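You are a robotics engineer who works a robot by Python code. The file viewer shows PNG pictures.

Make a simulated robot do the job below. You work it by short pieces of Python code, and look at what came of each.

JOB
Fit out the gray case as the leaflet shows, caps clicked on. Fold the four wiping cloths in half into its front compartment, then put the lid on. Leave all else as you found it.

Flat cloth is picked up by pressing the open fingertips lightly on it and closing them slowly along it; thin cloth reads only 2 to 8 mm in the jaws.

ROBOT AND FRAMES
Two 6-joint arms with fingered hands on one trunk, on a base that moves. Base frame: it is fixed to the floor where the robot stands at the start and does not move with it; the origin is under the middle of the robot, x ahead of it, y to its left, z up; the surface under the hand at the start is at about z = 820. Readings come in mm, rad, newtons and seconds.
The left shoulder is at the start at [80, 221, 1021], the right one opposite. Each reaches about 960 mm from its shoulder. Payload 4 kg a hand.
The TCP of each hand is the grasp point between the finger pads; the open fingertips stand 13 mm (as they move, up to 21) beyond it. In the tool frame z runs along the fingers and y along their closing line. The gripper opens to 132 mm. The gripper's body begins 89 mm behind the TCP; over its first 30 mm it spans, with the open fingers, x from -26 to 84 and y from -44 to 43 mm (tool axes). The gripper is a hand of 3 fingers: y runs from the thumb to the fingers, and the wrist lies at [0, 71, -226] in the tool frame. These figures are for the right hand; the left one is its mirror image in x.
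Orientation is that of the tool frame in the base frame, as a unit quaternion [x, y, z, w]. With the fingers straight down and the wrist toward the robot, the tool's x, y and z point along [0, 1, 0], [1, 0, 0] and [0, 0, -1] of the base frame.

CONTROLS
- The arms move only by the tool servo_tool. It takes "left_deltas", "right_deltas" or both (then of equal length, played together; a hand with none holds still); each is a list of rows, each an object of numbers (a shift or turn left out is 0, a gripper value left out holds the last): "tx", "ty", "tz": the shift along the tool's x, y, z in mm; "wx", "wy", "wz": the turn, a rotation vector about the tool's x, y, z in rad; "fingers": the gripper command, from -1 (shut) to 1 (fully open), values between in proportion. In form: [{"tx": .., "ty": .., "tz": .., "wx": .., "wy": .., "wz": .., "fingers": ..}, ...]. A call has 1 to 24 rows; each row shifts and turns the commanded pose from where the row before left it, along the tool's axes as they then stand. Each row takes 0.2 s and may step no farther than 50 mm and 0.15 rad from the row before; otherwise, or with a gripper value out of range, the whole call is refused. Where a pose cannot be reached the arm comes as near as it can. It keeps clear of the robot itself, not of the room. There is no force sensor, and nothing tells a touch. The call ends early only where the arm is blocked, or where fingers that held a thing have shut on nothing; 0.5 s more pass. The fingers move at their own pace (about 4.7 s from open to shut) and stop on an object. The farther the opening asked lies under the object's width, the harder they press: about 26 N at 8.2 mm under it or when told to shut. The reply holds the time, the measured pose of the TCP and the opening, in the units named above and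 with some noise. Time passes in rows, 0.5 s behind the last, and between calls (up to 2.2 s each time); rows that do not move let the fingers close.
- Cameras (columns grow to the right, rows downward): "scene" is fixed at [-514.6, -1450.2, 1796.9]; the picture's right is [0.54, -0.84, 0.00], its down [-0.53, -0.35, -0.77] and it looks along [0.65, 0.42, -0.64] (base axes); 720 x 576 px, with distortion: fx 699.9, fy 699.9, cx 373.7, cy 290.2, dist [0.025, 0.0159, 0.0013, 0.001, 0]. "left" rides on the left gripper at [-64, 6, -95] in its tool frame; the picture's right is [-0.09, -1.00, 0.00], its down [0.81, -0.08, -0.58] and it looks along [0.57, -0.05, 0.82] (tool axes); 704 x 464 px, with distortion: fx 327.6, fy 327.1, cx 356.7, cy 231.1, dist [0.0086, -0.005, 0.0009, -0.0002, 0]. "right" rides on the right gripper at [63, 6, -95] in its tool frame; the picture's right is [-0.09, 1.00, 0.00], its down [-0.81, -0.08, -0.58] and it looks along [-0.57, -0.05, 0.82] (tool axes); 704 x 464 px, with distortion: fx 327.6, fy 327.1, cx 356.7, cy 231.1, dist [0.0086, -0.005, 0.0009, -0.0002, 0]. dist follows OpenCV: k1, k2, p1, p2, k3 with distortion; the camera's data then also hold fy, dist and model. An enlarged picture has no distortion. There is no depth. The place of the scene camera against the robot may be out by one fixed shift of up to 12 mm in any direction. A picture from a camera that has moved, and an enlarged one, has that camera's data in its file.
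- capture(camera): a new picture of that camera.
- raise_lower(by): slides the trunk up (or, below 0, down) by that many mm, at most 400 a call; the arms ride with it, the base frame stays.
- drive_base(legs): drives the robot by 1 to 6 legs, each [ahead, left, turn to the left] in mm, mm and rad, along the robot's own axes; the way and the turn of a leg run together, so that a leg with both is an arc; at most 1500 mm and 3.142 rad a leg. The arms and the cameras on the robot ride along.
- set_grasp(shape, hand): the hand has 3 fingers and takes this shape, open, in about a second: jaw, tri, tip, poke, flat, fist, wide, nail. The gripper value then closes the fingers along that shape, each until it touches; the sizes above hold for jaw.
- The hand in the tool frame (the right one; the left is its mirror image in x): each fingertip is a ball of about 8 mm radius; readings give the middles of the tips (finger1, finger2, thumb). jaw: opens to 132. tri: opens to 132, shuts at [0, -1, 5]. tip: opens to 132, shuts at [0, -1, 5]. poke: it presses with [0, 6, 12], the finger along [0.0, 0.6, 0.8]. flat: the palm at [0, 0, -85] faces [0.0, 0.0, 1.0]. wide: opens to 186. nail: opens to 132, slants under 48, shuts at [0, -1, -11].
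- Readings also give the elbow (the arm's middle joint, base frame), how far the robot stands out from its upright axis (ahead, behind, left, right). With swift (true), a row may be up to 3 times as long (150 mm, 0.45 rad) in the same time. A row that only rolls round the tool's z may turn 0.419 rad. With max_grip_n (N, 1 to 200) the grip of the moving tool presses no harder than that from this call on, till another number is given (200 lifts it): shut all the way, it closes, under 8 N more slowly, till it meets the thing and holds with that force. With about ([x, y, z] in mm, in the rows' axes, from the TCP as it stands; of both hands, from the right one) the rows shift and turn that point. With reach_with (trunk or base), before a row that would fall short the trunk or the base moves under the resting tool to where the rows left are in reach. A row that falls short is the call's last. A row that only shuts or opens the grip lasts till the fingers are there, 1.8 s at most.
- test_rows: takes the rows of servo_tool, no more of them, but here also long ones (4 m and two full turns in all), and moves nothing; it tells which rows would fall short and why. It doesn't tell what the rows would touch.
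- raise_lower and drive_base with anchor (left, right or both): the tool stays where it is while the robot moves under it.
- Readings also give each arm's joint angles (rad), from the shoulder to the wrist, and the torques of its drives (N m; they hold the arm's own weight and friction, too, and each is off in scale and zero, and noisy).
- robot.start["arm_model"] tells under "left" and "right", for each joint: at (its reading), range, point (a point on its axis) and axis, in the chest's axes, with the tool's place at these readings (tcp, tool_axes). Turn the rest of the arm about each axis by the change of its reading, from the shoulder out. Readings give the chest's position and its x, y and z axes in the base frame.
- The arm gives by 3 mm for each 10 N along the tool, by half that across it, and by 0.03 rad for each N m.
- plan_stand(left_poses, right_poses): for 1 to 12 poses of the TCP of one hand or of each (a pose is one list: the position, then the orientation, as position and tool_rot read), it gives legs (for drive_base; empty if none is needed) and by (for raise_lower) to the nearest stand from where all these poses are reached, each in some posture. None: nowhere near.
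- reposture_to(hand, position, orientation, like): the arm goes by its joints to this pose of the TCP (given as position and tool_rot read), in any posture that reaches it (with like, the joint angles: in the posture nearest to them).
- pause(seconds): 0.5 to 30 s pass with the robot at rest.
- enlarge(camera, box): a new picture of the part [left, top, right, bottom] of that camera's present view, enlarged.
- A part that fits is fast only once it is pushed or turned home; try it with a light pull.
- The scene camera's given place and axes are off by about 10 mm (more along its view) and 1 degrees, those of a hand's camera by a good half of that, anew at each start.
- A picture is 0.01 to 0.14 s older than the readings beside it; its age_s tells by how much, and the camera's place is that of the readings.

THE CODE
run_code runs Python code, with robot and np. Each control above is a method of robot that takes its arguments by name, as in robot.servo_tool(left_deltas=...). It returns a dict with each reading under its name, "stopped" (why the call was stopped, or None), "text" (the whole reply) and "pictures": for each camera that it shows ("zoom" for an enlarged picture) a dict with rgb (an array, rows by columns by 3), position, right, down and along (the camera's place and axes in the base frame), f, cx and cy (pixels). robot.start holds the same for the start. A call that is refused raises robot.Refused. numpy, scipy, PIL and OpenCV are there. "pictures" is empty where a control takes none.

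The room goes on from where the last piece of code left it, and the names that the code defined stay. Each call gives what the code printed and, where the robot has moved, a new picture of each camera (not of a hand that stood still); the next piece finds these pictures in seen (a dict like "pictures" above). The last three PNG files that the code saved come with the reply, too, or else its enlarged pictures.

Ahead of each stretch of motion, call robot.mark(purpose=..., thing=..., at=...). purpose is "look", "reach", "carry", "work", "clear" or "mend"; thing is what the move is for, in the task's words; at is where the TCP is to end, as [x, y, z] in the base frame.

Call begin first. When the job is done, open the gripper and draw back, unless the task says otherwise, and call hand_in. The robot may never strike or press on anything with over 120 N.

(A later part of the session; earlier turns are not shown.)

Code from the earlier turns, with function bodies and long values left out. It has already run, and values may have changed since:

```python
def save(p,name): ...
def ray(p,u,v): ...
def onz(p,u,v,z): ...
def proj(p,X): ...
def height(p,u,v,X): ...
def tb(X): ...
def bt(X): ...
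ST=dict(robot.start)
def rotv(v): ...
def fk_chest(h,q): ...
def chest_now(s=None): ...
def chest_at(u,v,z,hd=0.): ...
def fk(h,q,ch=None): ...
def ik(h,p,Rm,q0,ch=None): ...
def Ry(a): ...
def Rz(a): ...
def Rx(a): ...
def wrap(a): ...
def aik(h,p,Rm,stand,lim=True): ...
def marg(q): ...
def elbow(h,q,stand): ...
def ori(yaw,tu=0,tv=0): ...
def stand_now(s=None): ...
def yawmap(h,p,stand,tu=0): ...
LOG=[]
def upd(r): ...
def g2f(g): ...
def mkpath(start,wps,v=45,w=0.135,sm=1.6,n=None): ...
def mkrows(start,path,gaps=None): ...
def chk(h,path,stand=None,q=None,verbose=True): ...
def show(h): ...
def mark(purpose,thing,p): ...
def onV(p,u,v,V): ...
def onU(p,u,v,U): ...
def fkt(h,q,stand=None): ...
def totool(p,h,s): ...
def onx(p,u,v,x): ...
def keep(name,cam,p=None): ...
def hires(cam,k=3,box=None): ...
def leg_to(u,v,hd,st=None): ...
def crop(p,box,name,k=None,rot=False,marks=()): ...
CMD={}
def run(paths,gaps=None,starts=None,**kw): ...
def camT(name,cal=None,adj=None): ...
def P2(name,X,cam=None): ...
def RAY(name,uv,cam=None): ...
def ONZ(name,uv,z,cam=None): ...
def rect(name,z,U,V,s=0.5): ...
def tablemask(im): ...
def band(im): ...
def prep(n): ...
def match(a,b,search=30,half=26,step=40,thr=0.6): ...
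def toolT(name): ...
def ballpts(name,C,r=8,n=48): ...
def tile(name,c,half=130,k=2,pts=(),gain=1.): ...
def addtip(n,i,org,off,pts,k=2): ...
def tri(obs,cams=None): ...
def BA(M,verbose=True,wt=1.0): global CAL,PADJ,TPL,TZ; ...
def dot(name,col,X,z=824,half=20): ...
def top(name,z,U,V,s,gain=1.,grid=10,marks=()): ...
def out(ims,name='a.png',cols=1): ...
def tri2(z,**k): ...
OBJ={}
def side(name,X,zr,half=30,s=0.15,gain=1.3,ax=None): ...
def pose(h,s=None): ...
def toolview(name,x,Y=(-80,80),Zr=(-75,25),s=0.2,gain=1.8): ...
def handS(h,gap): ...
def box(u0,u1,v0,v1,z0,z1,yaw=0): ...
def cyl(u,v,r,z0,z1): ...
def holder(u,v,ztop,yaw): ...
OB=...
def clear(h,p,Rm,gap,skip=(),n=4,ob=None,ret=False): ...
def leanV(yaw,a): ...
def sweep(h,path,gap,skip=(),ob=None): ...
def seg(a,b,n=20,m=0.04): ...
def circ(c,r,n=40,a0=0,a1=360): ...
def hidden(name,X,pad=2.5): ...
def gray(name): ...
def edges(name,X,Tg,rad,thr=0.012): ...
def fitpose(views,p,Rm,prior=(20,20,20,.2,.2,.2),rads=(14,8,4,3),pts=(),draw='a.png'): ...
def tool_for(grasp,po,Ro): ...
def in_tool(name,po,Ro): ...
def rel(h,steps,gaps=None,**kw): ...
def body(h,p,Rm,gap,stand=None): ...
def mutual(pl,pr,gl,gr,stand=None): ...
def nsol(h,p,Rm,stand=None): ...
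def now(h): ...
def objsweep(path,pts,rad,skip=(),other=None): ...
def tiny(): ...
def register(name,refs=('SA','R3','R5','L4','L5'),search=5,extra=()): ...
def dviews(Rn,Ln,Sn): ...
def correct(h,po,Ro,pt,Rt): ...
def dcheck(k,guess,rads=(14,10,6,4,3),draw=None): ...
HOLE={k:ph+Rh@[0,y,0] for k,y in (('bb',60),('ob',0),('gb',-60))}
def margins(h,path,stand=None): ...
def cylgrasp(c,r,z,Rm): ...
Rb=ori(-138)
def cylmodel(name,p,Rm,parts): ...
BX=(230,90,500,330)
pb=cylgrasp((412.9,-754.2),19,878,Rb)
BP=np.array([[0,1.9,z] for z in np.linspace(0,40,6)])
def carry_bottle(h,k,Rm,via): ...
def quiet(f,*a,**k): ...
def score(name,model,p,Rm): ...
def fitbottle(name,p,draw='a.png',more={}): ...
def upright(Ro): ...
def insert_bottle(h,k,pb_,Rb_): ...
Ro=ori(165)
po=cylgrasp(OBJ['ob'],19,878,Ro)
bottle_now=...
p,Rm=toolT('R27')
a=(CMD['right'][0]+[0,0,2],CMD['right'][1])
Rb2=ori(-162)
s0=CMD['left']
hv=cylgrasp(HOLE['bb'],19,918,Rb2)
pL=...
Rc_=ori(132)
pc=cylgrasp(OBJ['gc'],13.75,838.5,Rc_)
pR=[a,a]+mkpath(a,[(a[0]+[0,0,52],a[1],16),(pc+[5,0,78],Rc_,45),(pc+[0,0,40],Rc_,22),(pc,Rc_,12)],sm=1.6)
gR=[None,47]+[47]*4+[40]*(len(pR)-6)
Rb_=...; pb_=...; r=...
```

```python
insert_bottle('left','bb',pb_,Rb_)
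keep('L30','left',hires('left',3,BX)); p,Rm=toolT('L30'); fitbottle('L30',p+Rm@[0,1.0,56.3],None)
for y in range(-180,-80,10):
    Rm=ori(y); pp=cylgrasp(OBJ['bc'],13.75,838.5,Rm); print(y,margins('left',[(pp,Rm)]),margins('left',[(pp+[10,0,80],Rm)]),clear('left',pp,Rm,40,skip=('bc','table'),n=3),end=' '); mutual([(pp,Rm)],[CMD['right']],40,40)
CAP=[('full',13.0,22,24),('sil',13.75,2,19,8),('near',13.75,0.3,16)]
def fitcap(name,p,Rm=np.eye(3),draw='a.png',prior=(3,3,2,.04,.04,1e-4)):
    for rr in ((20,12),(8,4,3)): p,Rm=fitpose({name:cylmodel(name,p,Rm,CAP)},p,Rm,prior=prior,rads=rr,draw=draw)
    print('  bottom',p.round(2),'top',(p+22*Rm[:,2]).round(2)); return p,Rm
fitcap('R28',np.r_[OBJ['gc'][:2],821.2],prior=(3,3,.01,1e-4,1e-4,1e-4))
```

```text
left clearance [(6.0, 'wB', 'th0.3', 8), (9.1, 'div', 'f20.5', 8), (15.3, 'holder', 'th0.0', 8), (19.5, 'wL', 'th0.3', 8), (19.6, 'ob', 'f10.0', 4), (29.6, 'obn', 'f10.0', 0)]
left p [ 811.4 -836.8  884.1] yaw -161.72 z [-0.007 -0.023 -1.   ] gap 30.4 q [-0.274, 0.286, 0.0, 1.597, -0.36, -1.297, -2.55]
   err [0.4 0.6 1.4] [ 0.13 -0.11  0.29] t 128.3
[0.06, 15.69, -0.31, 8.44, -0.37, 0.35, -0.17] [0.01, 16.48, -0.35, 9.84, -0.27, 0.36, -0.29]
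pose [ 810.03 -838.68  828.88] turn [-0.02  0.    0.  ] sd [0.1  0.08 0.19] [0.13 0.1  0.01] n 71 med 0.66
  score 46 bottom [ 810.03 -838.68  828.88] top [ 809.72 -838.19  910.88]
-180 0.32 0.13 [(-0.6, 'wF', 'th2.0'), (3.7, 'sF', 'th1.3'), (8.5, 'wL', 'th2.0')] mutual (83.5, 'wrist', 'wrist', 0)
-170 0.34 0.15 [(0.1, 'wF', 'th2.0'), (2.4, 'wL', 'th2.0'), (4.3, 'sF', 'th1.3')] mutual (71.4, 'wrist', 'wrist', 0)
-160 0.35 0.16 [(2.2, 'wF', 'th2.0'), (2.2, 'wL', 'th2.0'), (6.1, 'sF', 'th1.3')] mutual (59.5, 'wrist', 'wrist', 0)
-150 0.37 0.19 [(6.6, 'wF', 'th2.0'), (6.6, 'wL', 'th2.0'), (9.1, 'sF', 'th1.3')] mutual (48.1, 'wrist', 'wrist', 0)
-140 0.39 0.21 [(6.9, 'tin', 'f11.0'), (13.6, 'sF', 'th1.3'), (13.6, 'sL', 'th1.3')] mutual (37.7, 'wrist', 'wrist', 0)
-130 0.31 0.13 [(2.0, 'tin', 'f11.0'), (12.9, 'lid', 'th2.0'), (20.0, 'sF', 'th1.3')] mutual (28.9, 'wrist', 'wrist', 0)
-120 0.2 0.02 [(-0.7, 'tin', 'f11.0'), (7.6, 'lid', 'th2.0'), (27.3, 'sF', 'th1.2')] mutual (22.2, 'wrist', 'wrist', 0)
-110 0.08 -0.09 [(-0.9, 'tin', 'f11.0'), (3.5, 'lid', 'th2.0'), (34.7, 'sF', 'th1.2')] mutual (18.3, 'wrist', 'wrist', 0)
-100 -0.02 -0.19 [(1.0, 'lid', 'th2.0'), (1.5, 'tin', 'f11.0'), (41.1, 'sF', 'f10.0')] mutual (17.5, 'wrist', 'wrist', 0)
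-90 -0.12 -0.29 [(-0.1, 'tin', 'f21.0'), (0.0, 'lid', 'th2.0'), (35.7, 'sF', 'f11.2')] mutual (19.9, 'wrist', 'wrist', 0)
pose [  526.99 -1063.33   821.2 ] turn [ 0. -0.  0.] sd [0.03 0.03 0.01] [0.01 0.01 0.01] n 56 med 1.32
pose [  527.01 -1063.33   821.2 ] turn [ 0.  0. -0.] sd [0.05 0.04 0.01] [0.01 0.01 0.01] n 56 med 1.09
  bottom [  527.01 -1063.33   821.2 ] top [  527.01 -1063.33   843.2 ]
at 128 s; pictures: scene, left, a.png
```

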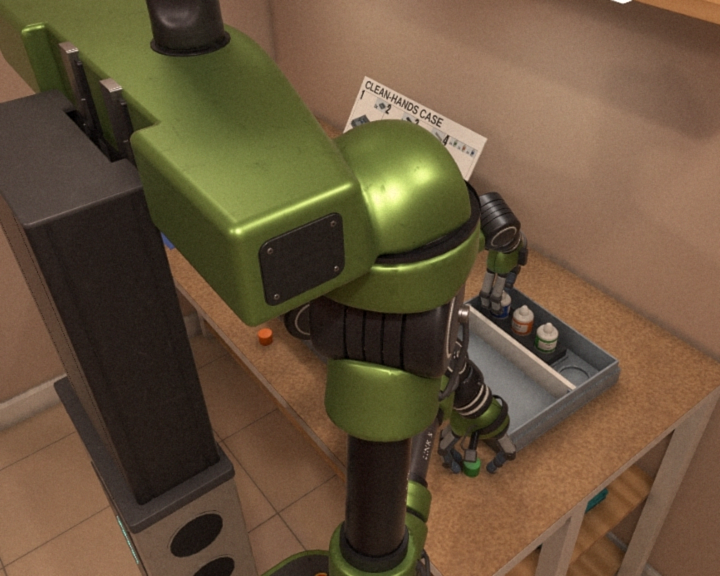

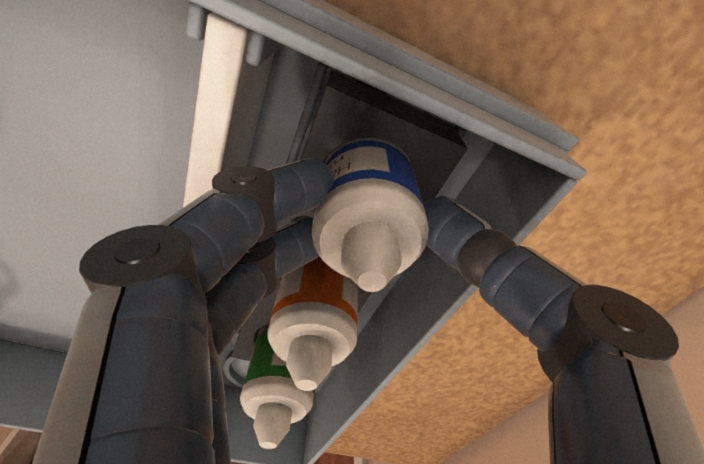

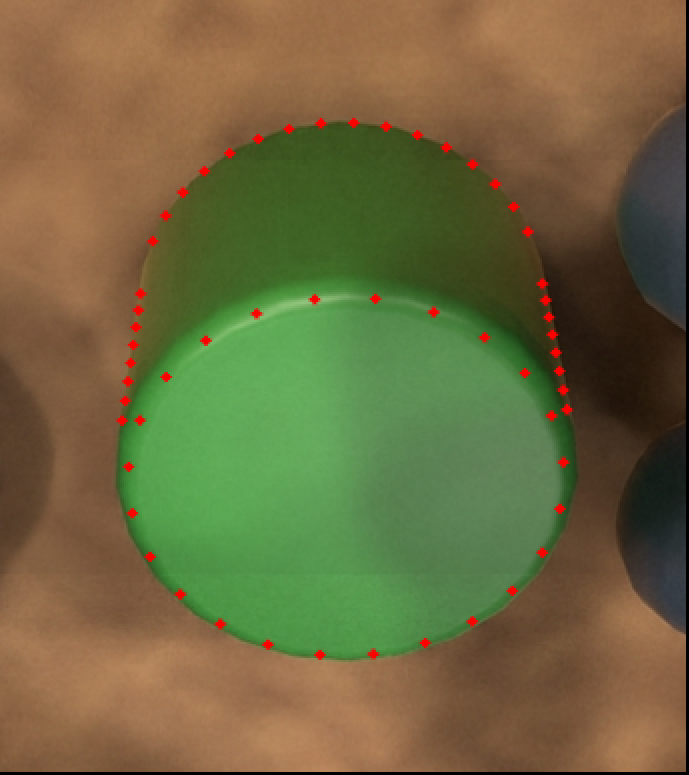

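```python
CAP=[('far',13.5,21.0,16),('sil',13.75,2,19,8),('near',13.75,0.3,16)]
fitcap('R28',np.r_[OBJ['gc'][:2],821.2],draw=None)
Rbc=ori(-144); pbc=cylgrasp(OBJ['bc'],13.75,838.5,Rbc)
a=(CMD['left'][0]+[0,0,1.5],CMD['left'][1])
pL=[a,a]+mkpath(a,[(a[0]+[0,0,52],a[1],16),(pbc+[8,0,80],Rbc,45),(pbc+[0,0,40],Rbc,22),(pbc,Rbc,12)],sm=1.6)
gL=[None,47]+[47]*4+[39]*(len(pL)-6)
chk('left',pL); sweep('left',pL[2:],gL[2:]); mutual(pL,[CMD['right']],40,40)
mark('reach','blue cap',pbc)
r=run({'left':pL},{'left':gL},{'left':CMD['left']})
keep('L31','left',hires('left',3,BX)); pcb,_=fitcap('L31',np.r_[OBJ['bc'][:2],821.2],prior=(3,3,1,1e-4,1e-4,1e-4))
```

```text
pose [  526.38 -1063.5    822.32] turn [ 0.13  1.85 -0.  ] sd [0.09 0.07 0.17] [0.52 0.69 0.01] n 48 med 0.63
pose [  526.4  -1063.68   822.73] turn [-0.16 -1.41 -0.  ] sd [0.09 0.09 0.23] [0.64 0.85 0.01] n 48 med 0.32
  bottom [  526.4  -1063.68   822.73] top [  526.57 -1063.67   844.73]
left 19 rows; margin 0.22 maxstep 0.13 q [-0.61 -0.41  0.    2.18 -0.66 -1.52 -1.95] elbow [ 189. -658. 1032.] min elbow z 1015
left clearance [(4.5, 'table', 'f10.0', 16), (5.5, 'bb', 'th0.0', 0), (6.6, 'bc', 'f10.0', 15), (8.4, 'wB', 'th0.2', 0), (9.4, 'tin', 'f11.0', 16), (11.0, 'wF', 'th2.0', 16)]
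mutual (41.7, 'wrist', 'wrist', 18)
left p [ 525.7 -813.2  838.7] yaw -144.16 z [-0.003 -0.001 -1.   ] gap 39.8 q [-0.614, -0.412, 0.0, 2.187, -0.653, -1.522, -1.955]
   err [-0.3  0.3  0.2] [-0.08  0.14 -0.16] t 133.5
pose [ 523.9  -814.85  823.11] turn [0. 0. 0.] sd [0.06 0.06 0.11] [0.01 0.01 0.01] n 48 med 0.4
pose [ 523.86 -814.8   823.22] turn [ 0.  0. -0.] sd [0.06 0.06 0.13] [0.01 0.01 0.01] n 48 med 0.26
  bottom [ 523.86 -814.8   823.22] top [ 523.86 -814.8   845.22]
at 133 s; pictures: scene, left, a.png
```

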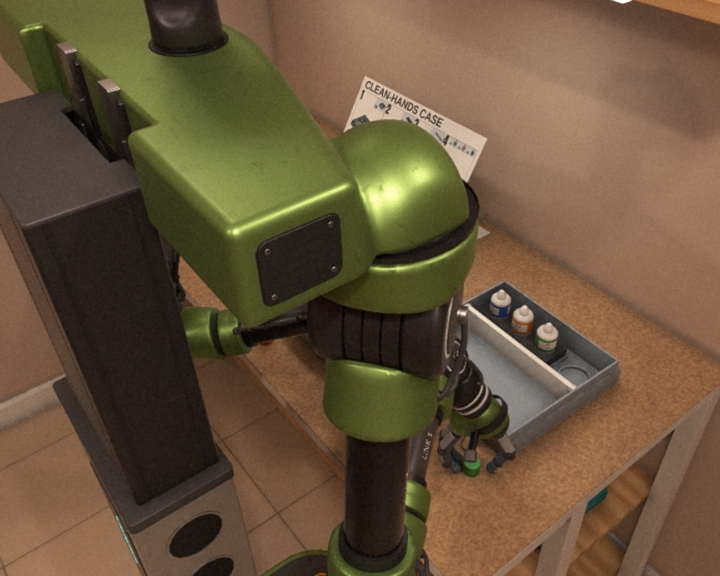

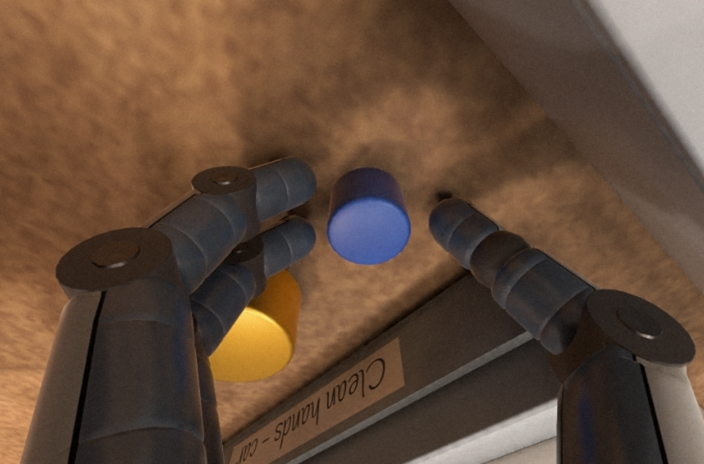

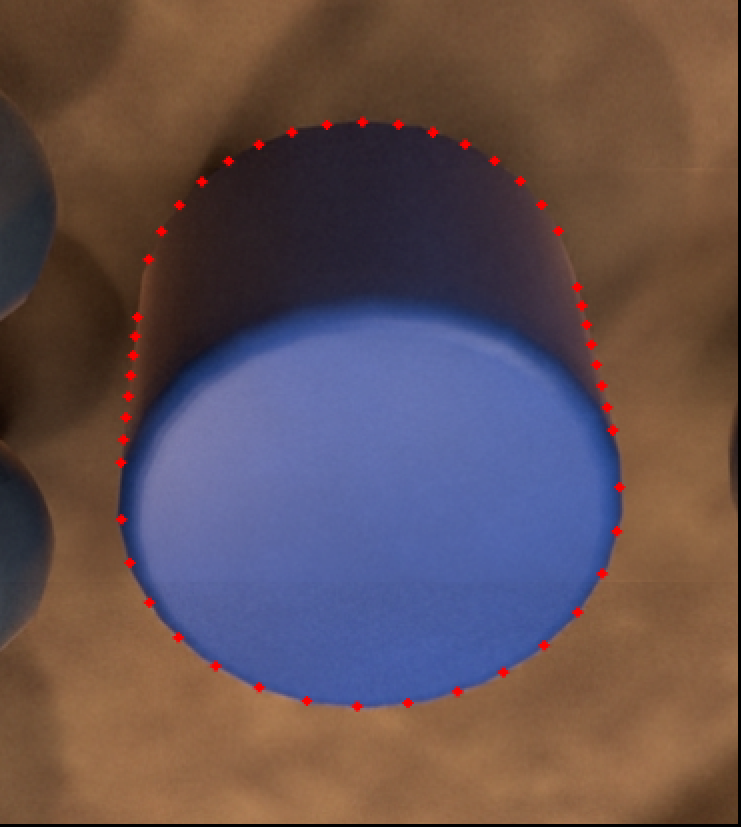

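```python
CAP=[('far',13.7,21.0,16),('sil',13.95,2,19,8),('near',13.95,0.3,16)]
quiet(fitcap,'R28',np.r_[OBJ['gc'][:2],821.2],draw=None)
pc=cylgrasp((526.8,-1063.5),13.95,838.5,Rc_); pbc=cylgrasp((524.2,-814.6),13.95,838.5,Rbc)
r=run({'left':[(pbc,Rbc)]*3,'right':[(pc,Rc_)]*3},{'left':[None,0,0],'right':[None,0,0]},{'left':CMD['left'],'right':CMD['right']},max_grip_n=20)
print(ST['left_fingertips'],ST['right_fingertips'])
keep('S32','scene',hires('scene',6,(470,270,590,370)))
def nozzle(names,X,z=910.3):
    m=circ((0,0,0),4.0,20); v={n:m for n in names}
    p,_=quiet(fitpose,v,np.r_[X[:2],z],np.eye(3),prior=(3,3,.3,1e-4,1e-4,1e-4),rads=(10,6,4,3),draw=None); return p
NZ={}
for k,ns in dict(gb=[['S32'],['L29'],['R26'],['S32','L29','R26']],ob=[['S32'],['L29'],['S32','L29']],bb=[['S32']]).items():
    for n in ns: NZ[k]=nozzle(n,HOLE[k]); print(k,n,NZ[k].round(2))
out([top('S32',910.3,(785,835),(-985,-815),0.15,1.2,5,marks=NZ.values())],'a.png')
```

```text
left p [ 525.8 -813.2  838.7] yaw -144.06 z [-0.003 -0.001 -1.   ] gap 20.8 q [-0.613, -0.412, 0.0, 2.187, -0.653, -1.522, -1.955]
   err [0.2 0.4 0.2] [-0.08  0.14 -0.06] t 135.8
right p [  529.2 -1064.7   838.2] yaw 132.27 z [ 0.003  0.002 -1.   ] gap 19.0 q [-0.651, -0.347, 0.0, 2.14, -0.703, -1.682, -1.777]
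   err [ 1.2  0.2 -0.3] [ 0.12 -0.2   0.27] t 135.8
[[-13.0, 14.5, 3.5], [11.6, 16.6, 5.9], [-0.2, -18.2, 3.3]] [[12.5, 16.3, 5.2], [-12.2, 16.9, 5.3], [-0.5, -15.8, 2.8]]
gb ['S32'] [ 810.57 -958.39  910.31]
gb ['L29'] [ 810.58 -958.42  910.36]
gb ['R26'] [ 810.31 -958.21  910.28]
gb ['S32', 'L29', 'R26'] [ 810.3  -958.22  910.43]
ob ['S32'] [ 810.32 -897.76  910.31]
ob ['L29'] [ 810.31 -897.89  910.34]
ob ['S32', 'L29'] [ 810.29 -897.83  910.38]
bb ['S32'] [ 809.56 -837.77  910.3 ]
at 136 s; pictures: scene, right, left, a.png
```

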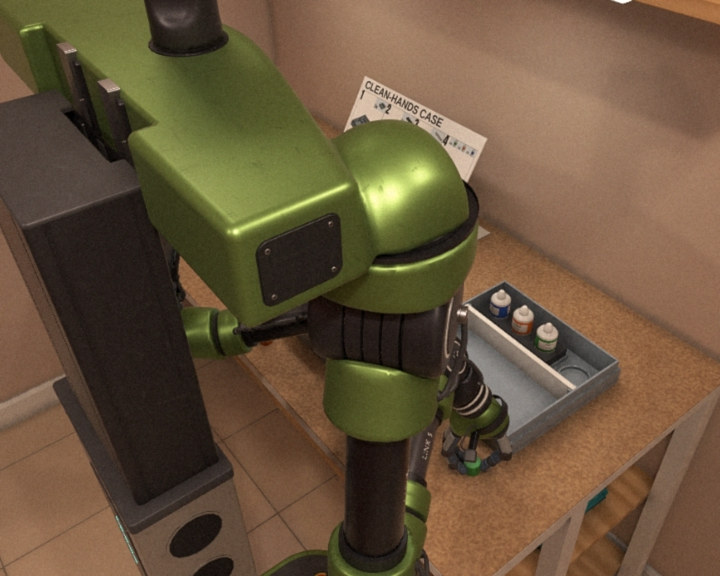

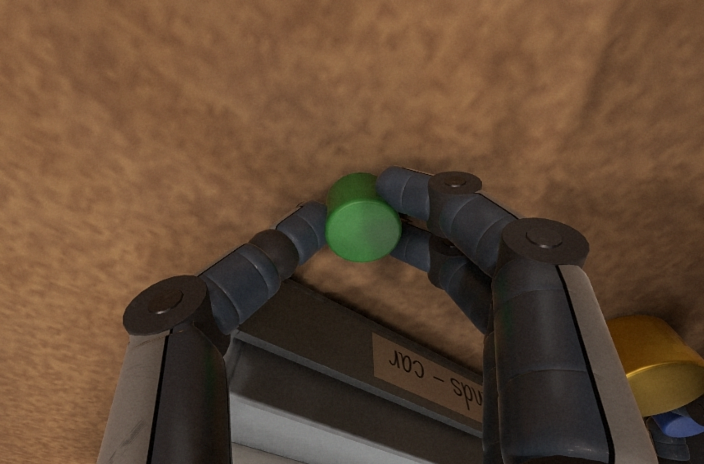

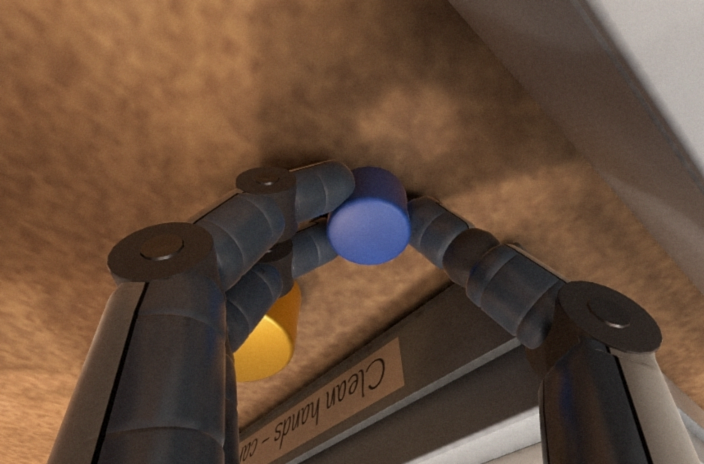

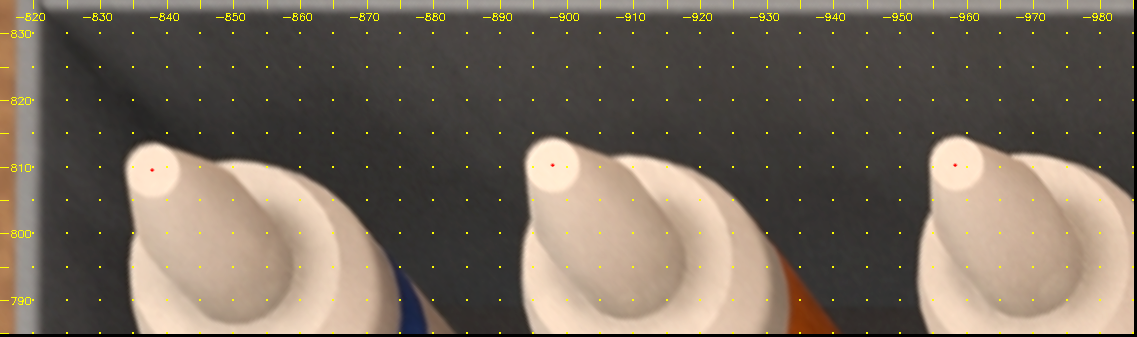

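```python
def carry_cap(h,k,Rm,via,skip=()):
    s0=CMD[h]; hv=cylgrasp(NZ[k],13.95,932,Rm)
    path=mkpath(s0,via+[(hv+[0,0,14],Rm,40),(hv,Rm,8)],sm=1.8)
    chk(h,path); sweep(h,path,20,skip=skip); objsweep(path,np.array([[0,1.5,4.]]),15,skip=skip+('table',))
    o='left' if h=='right' else 'right'
    mutual(*( ([CMD[o]],path) if h=='right' else (path,[CMD[o]]) ),20,20)
    return path
CAPS=[('far',13.7,21.0,8),('near',13.95,0.3,10)]
def cap_now(h,k,G0=(0,1.3,17.3),scene=True,draw='a.png'):
    n=h[0].upper()+str(k); keep(n,h,hires(h)); register(n); sn='S%d'%k; keep(sn,'scene',hires('scene',6,(470,250,590,350)))
    p,Rm=toolT(n); q=p+Rm@np.array(G0); Rq=upright(-Rm*[-1,1,1]) if False else np.eye(3)
    for rr in ((24,14),(8,4,3)):
        v={n:cylmodel(n,q,Rq,CAP)}
        if scene and rr[0]<10: v[sn]=cylmodel(sn,q,Rq,CAPS)
        q,Rq=fitpose(v,q,Rq,prior=(2,2,.7,.03,.03,1e-4),rads=rr,draw=draw)
    print('  cap bottom',q.round(2),'top',(q+22*Rq[:,2]).round(2),'in tool',in_tool(n,q,Rq)[0].round(2)); return q,Rq
Rp=ori(140)
path=carry_cap('right','gb',Rp,[(pc+[0,0,60],Rc_,18),(pc+[50,-5,95],Rc_,30)],skip=('gc',))
if margins('right',path)>0.02:
    mark('carry','green cap onto the green bottle',np.r_[path[-1][0][:2],912])
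    r=run({'right':path},None,{'right':CMD['right']}); OB.pop('gc')
    q_,Rq=cap_now('right',33)
```

```text
right 16 rows; margin 0.16 maxstep 0.13 q [-0.48  0.47  0.    1.45 -0.64 -1.6  -2.09] elbow [  462. -1069.  1075.] min elbow z 1015
right clearance [(9.3, 'table', 'f10.0', 0), (12.1, 'gbn', 'f10.0', 15), (21.2, 'sF', 'th1.3', 0), (21.2, 'sR', 'th1.3', 0), (22.0, 'wF', 'th1.8', 0), (22.0, 'wR', 'th1.8', 0)]
object clearance [(3.0, 'gbn', 15), (19.0, 'gb', 15), (29.0, 'wF', 5), (30.3, 'wR', 5), (38.6, 'ob', 15), (39.0, 'sF', 0)]
mutual (41.3, 'wrist', 'wrist', 0)
right p [ 811.9 -959.2  932.4] yaw 140.16 z [ 0.006 -0.005 -1.   ] gap 18.7 q [-0.487, 0.466, 0.0, 1.466, -0.646, -1.609, -2.091]
   err [0.2 0.1 0.4] [-0.31 -0.36  0.16] t 140.1
R33 234 raw shift [ 0.16 -0.24] adj [-0.42 -0.05 -0.03  0.01  0.42  0.65] res 0.09
pose [ 811.02 -958.61  917.03] turn [-0.6  -0.06 -0.  ] sd [0.15 0.09 0.28] [0.99 0.92 0.01] n 25 med 0.57
pose [ 811.19 -958.68  916.89] turn [-0.87 -0.9  -0.  ] sd [0.2  0.11 0.36] [1.25 1.12 0.01] n 34 med 0.68
  cap bottom [ 811.19 -958.68  916.89] top [ 810.82 -958.11  938.88] in tool [-0.07  1.23 15.45]
at 140 s; pictures: scene, right, a.png
```

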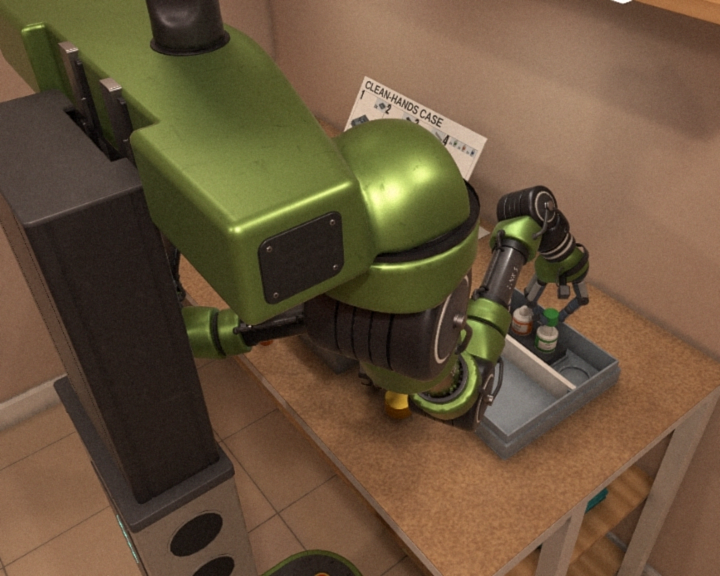

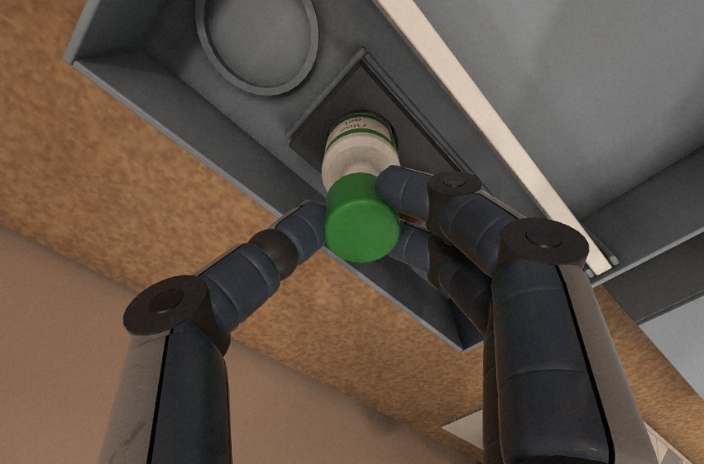

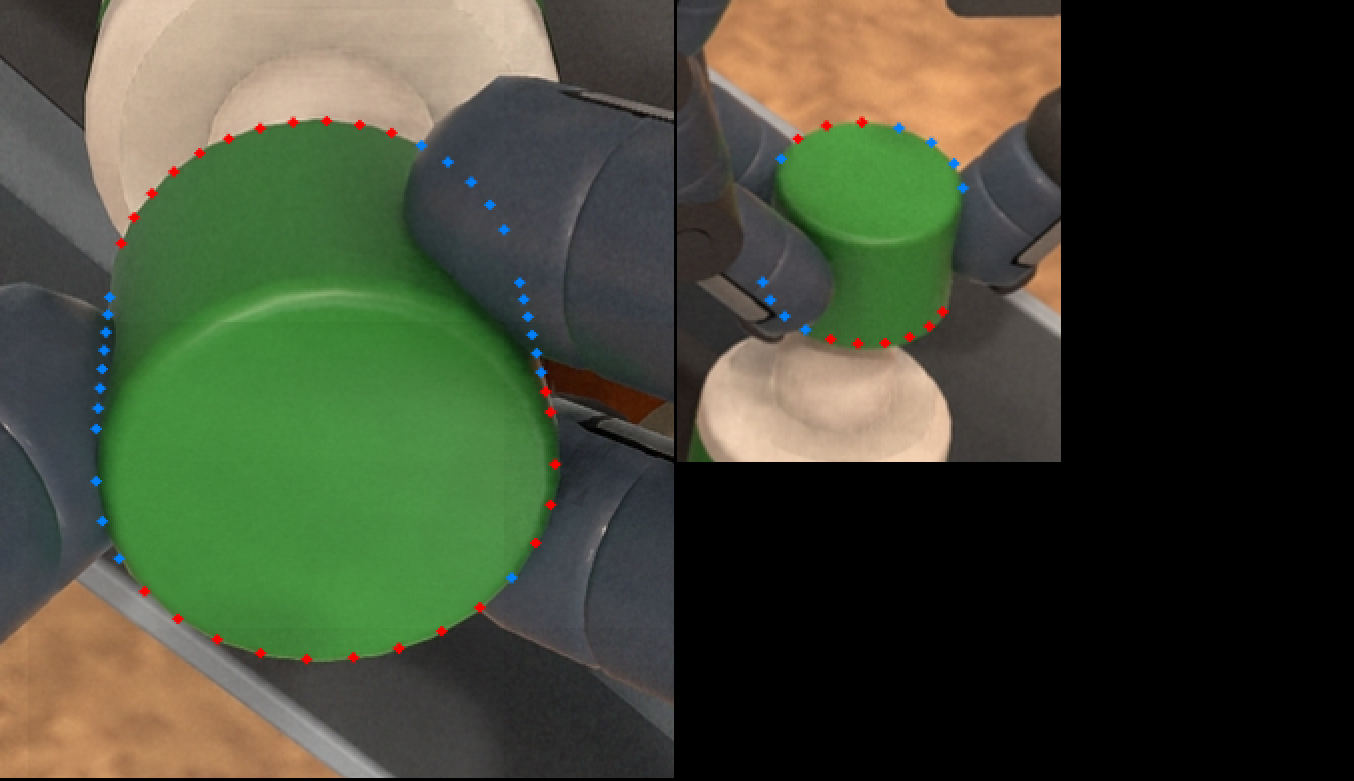

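```python
def cap_on(h,k,q_,Rq,dzs):
    t=correct(h,q_,Rq,np.r_[NZ[k][:2],894.2],Rq); s0=CMD[h]; H_=s0[0][2]-t[0][2]
    path=[(t[0]+[0,0,dz],t[1]) for dz in [H_-2,H_-6,12,8,5,2]+list(dzs)]
    mark('work','press the %s cap on'%dict(gb='green',ob='orange',bb='blue')[k],path[-1][0])
    r=run({h:path},None,{h:s0}); print(ST[h+'_joint torques'],LOG[-2][h+'_joint torques'],ST[h+'_fingertips'])
    return t
tg=cap_on('right','gb',q_,Rq,(0,-2,-4))
q2,Rq2=cap_now('right',34,(0,1.2,15.4))
```

```text
right p [ 811.4 -958.2  910.4] yaw 140.16 z [ 0.008 -0.004 -1.   ] gap 19.1 q [-0.487, 0.454, 0.0, 1.417, -0.646, -1.56, -2.054]
   err [0.7 0.7 5.1] [-0.25 -0.45  0.16] t 142.4
[-0.54, 13.83, 1.18, 4.12, 0.29, 0.21, 0.13] [-0.8, 18.42, 1.17, 7.43, -0.34, 0.14, -0.05] [[12.5, 16.3, 5.2], [-11.7, 17.1, 3.1], [-0.3, -16.6, 2.9]]
R34 200 raw shift [ 0.21 -0.4 ] adj [-0.35 -0.07 -0.06 -0.01 -0.19  0.21] res 0.1
pose [ 810.22 -958.07  895.54] turn [0.17 0.01 0.  ] sd [0.17 0.11 0.28] [1.01 0.87 0.01] n 26 med 0.61
pose [ 810.14 -957.98  895.66] turn [ 0.42 -0.49 -0.  ] sd [0.16 0.1  0.28] [0.88 0.85 0.01] n 35 med 0.34
  cap bottom [ 810.14 -957.98  895.66] top [ 809.95 -958.21  917.66] in tool [ 0.25  1.39 13.91]
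at 143 s; pictures: scene, right, a.png
```

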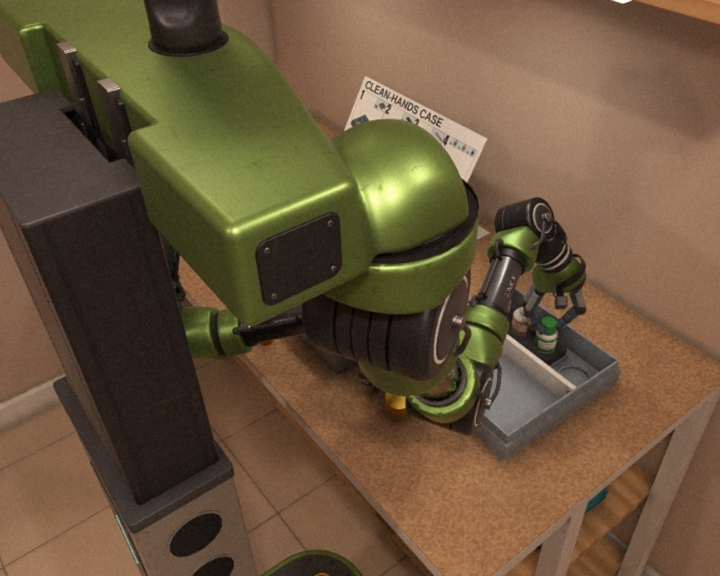

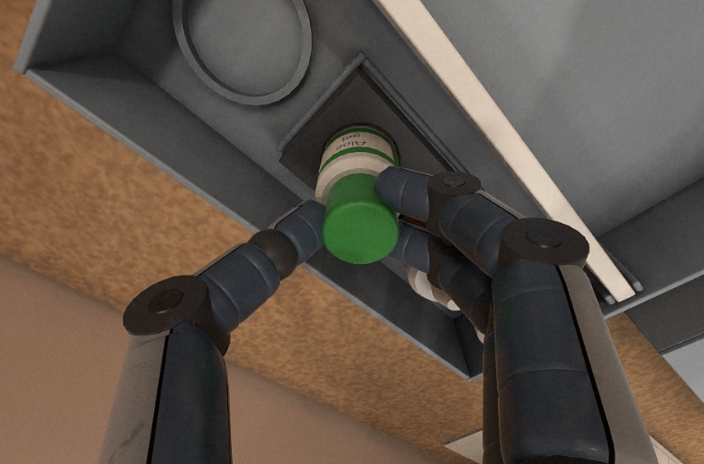

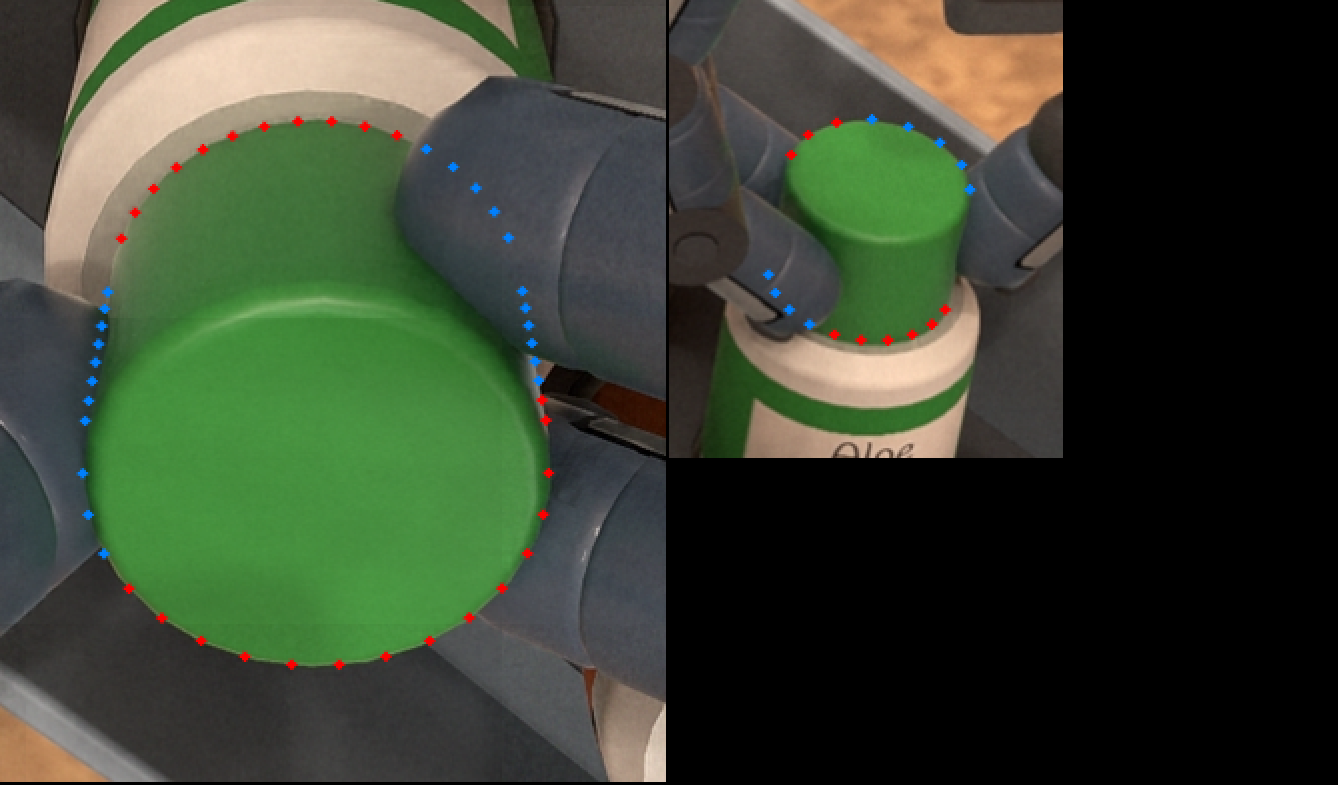

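```python
mark('work','press the green cap home and try it with a light pull',CMD['right'][0]+[0,0,9.5])
r=rel('right',[(0,0,-1.5),(0,0,-2.5),(0,0,-2.5),(0,0,1),(0,0,5),(0,0,8),(0,0,9.5)]); print(ST['right_joint torques'],ST['right_fingertips'])
q3,Rq3=cap_now('right',35,(0,1.2,14.2))
X=np.r_[NZ['gb'][:2],890]
out([tile(n,P2(n,X),150,1.5,gain=1.4) for n in ('S34','S35')],'b.png',2)
```

```text
right p [ 810.9 -958.5  914.7] yaw 140.16 z [ 0.005 -0.004 -1.   ] gap 19.0 q [-0.489, 0.454, 0.0, 1.433, -0.646, -1.574, -2.063]
   err [ 0.1  0.4 -0.1] [-0.22 -0.29  0.16] t 144.2
[-0.64, 19.58, 1.2, 7.49, -0.43, 0.21, -0.03] [[12.1, 15.2, 5.1], [-11.4, 17.0, 4.3], [0.3, -17.1, 4.3]]
R35 207 raw shift [ 0.04 -0.29] adj [-0.24 -0.1   0.04  0.06 -0.03  0.43] res 0.1
pose [ 810.07 -958.28  900.08] turn [ 1.14 -0.85  0.  ] sd [0.17 0.11 0.29] [0.96 0.83 0.01] n 27 med 0.36
pose [ 810.13 -958.19  899.87] turn [-0.48 -0.2  -0.  ] sd [0.16 0.1  0.28] [0.84 0.82 0.01] n 36 med 0.36
  cap bottom [ 810.13 -958.19  899.87] top [ 809.72 -958.45  921.87] in tool [ 0.08  1.18 14.75]
at 144 s; pictures: scene, right, a.png, b.png
```

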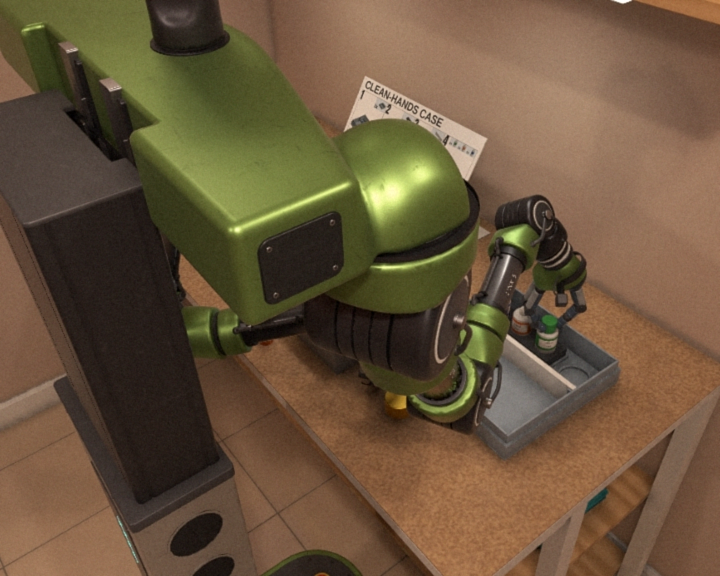

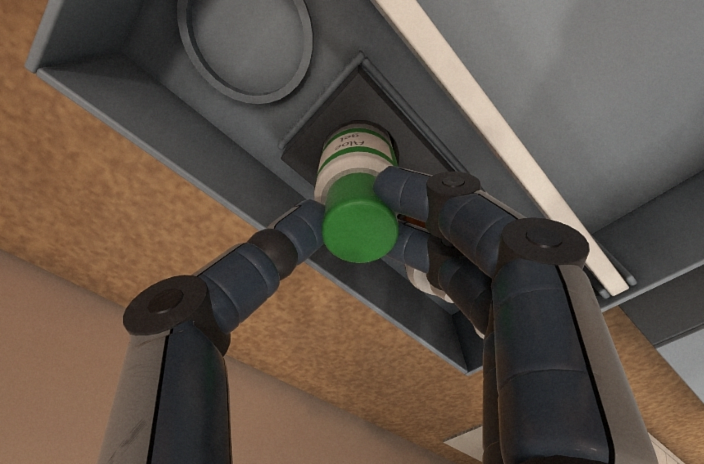

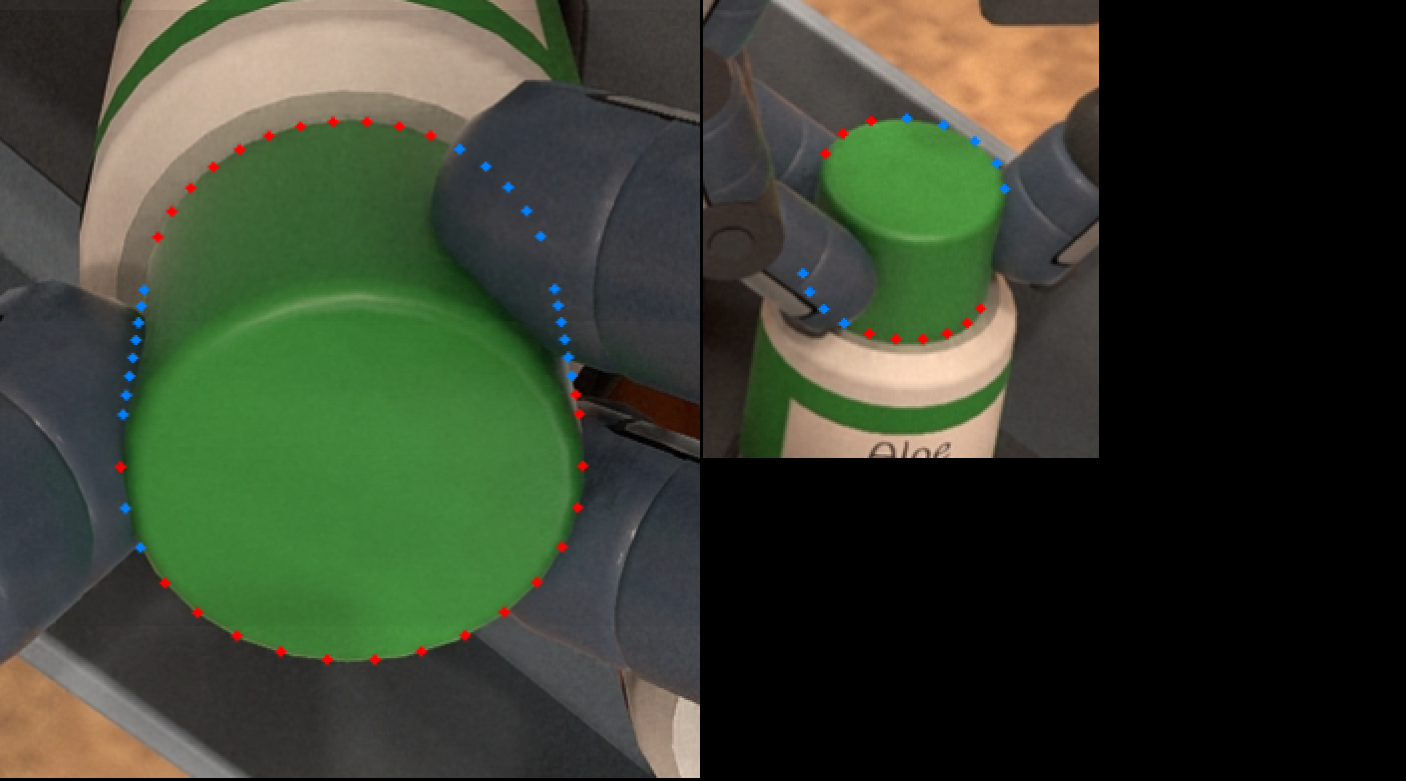

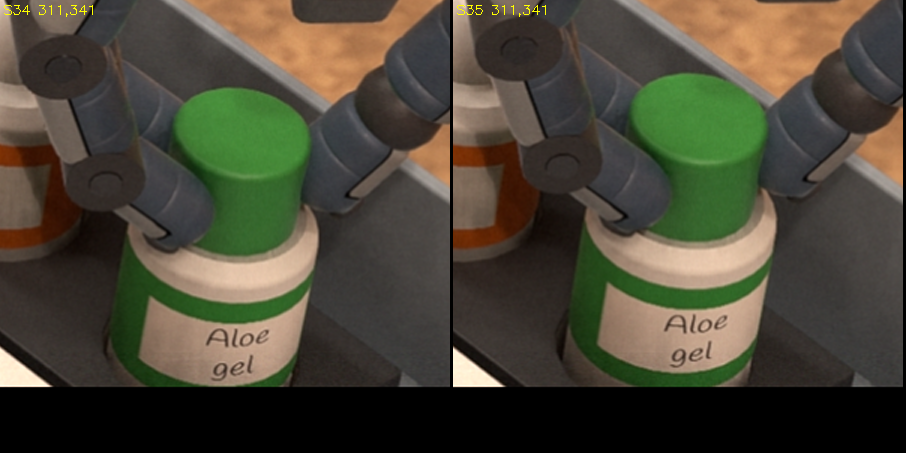

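```python
OB['gbn']=cyl(*NZ['gb'][:2],14,894,917)
RING=np.array([808.9,-1035.3,828.2])
def tinpose(c,ztop,Rm,depth=6.5):
    p=cylgrasp(c,25.75,0,ori(np.degrees(np.arctan2(Rm[1,1],Rm[0,1])))); p[2]=ztop-depth
    return p-Rm[:,2]*4.5
res=[]
for drop in (0,4,8,12):
    row=[]
    for yaw in range(100,185,5):
        for a in (-6,0,6):
            Rm=ori(yaw)@Rx(np.radians(a)); p=tinpose(RING,857.7+drop,Rm); c=clear('right',p,Rm,51,n=2); row.append((c[0][0],yaw,a,c))
    print(drop,sorted(row)[-3:])
    print('   no lean',sorted([x for x in row if x[2]==0])[-2:])
```

```text
0 [(-1.3, 135, 0, [(-1.3, 'wR', 'th1.3'), (1.3, 'div', 'f11.2')]), (-0.7, 140, 0, [(-0.7, 'div', 'f11.2'), (1.6, 'wR', 'th1.3')]), (-0.6, 130, 6, [(-0.6, 'wR', 'th1.2'), (0.4, 'div', 'f11.5')])]
   no lean [(-1.3, 135, 0, [(-1.3, 'wR', 'th1.3'), (1.3, 'div', 'f11.2')]), (-0.7, 140, 0, [(-0.7, 'div', 'f11.2'), (1.6, 'wR', 'th1.3')])]
4 [(-0.4, 135, 0, [(-0.4, 'wR', 'th1.2'), (1.8, 'div', 'f11.2')]), (-0.1, 140, 0, [(-0.1, 'div', 'f11.2'), (2.5, 'wR', 'th1.2')]), (0.1, 130, 6, [(0.1, 'wR', 'th1.0'), (1.2, 'div', 'f11.3')])]
   no lean [(-0.4, 135, 0, [(-0.4, 'wR', 'th1.2'), (1.8, 'div', 'f11.2')]), (-0.1, 140, 0, [(-0.1, 'div', 'f11.2'), (2.5, 'wR', 'th1.2')])]
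8 [(0.7, 140, -6, [(0.7, 'wR', 'th1.2'), (3.2, 'wB', 'th1.3')]), (0.9, 145, -6, [(0.9, 'wB', 'th1.3'), (2.7, 'div', 'f10.8')]), (1.1, 130, 6, [(1.1, 'wR', 'th0.8'), (2.2, 'div', 'f11.2')])]
   no lean [(0.6, 140, 0, [(0.6, 'div', 'f11.0'), (3.6, 'wR', 'th1.0')]), (0.7, 135, 0, [(0.7, 'wR', 'th1.0'), (2.5, 'div', 'f11.0')])]
12 [(2.0, 130, 6, [(2.0, 'wR', 'th0.7'), (3.3, 'div', 'f11.0')]), (2.1, 145, -6, [(2.1, 'wB', 'th1.2'), (4.3, 'div', 'f10.7')]), (2.2, 140, 0, [(2.2, 'div', 'f11.0'), (4.4, 'wR', 'th1.0')])]
   no lean [(1.8, 135, 0, [(1.8, 'wR', 'th1.0'), (3.8, 'div', 'f11.0')]), (2.2, 140, 0, [(2.2, 'div', 'f11.0'), (4.4, 'wR', 'th1.0')])]
at 144 s; pictures: none, as the robot has not moved
```

```python
a=(CMD['right'][0]+[0,0,-4.8],CMD['right'][1])
pR=[(a[0]+[0,0,2],a[1]),a,a]+mkpath(a,[(a[0]+[0,0,32],a[1],14),((620,-1040,945),ori(165),40)],sm=1.6)
gR=[None,None,36]+[36]*3+[64]*(len(pR)-6)
chk('right',pR); sweep('right',pR[3:],gR[3:]); mutual([CMD['left']],pR,20,64)
mark('clear','green cap',pR[-1][0])
r=run({'right':pR},{'right':gR},{'right':CMD['right']})
Rp=ori(-155)
path=carry_cap('left','bb',Rp,[(pbc+[0,0,60],Rbc,18),(pbc+[50,-5,95],Rbc,30)],skip=('bc',))
if margins('left',path)>0.02:
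    mark('carry','blue cap onto the blue bottle',np.r_[path[-1][0][:2],912])
    r=run({'left':path},None,{'left':CMD['left']}); OB.pop('bc')
    q_,Rq=cap_now('left',36,(0,1.3,16))
```

```text
right 13 rows; margin 0.31 maxstep 0.15 q [-0.48 -0.11  0.    2.26 -0.45 -1.59 -2.54] elbow [  280. -1164.  1014.] min elbow z 1014
right clearance [(4.8, 'gbn', 'th0.0', 0), (8.9, 'gb', 'f20.0', 0), (15.2, 'ob', 'f20.0', 0), (18.8, 'obn', 'f20.3', 0), (31.2, 'wB', 'th0.0', 0), (32.3, 'div', 'f10.0', 0)]
mutual (77.8, 'wrist', 'fore', 2)
right p [  619.7 -1040.    945.3] yaw 164.96 z [ 0.    -0.006 -1.   ] gap 63.1 q [-0.489, -0.105, 0.0, 2.258, -0.461, -1.6, -2.536]
   err [-0.3  0.   0.3] [-0.32 -0.01 -0.04] t 148.1
left 15 rows; margin 0.24 maxstep 0.12 q [-0.3   0.34  0.    1.66 -0.45 -1.45 -2.48] elbow [ 435. -770. 1051.] min elbow z 1015
left clearance [(9.6, 'table', 'f10.0', 0), (12.3, 'bbn', 'th0.0', 14), (13.2, 'tin', 'f11.0', 0), (14.2, 'wF', 'th2.0', 0), (14.2, 'wL', 'th2.0', 0), (18.0, 'sF', 'th1.3', 0)]
object clearance [(3.0, 'bbn', 14), (19.0, 'bb', 14), (29.9, 'wF', 5), (33.7, 'tin', 0), (34.5, 'wL', 5), (38.5, 'ob', 14)]
mutual (45.1, 'wrist', 'wrist', 6)
left p [ 811.4 -836.2  932.7] yaw -154.99 z [ 0.    -0.004 -1.   ] gap 20.3 q [-0.298, 0.332, 0.0, 1.676, -0.447, -1.461, -2.482]
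   err [0.3 0.8 0.7] [-0.26 -0.02  0.01] t 151.4
L36 209 raw shift [-0.21  1.29] adj [ 0.48 -0.69 -0.16  0.06  0.1  -0.4 ] res 0.08
pose [ 810.33 -835.97  917.23] turn [-0.07  0.15 -0.  ] sd [0.12 0.08 0.21] [0.94 0.69 0.01] n 29 med 0.52
pose [ 810.33 -835.83  917.29] turn [ 1.18 -0.61  0.  ] sd [0.16 0.11 0.18] [0.93 0.79 0.01] n 31 med 0.39
Traceback (most recent call last):
  File "code77", line 12, in <module>
    q_,Rq=cap_now('left',36,(0,1.3,16))
          ~~~~~~~^^^^^^^^^^^^^^^^^^^^^^
  File "code73", line 15, in cap_now
    q,Rq=fitpose(v,q,Rq,prior=(2,2,.7,.03,.03,1e-4),rads=rr,draw=draw)
         ~~~~~~~^^^^^^^^^^^^^^^^^^^^^^^^^^^^^^^^^^^^^^^^^^^^^^^^^^^^^^
  File "code33", line 51, in fitpose
    l,t=np.maximum(u[ok].min(0)-60,0).astype(int); r_,b=(u[ok].max(0)+60).astype(int); im=im[t:b,l:r_]; k=min(900/im.shape[0],1400/len(views)/im.shape[1],2)
                   ~~~~~~~~~^^^
ValueError: zero-size array to reduction operation minimum which has no identity
at 151 s; pictures: scene, right, left, a.png
```

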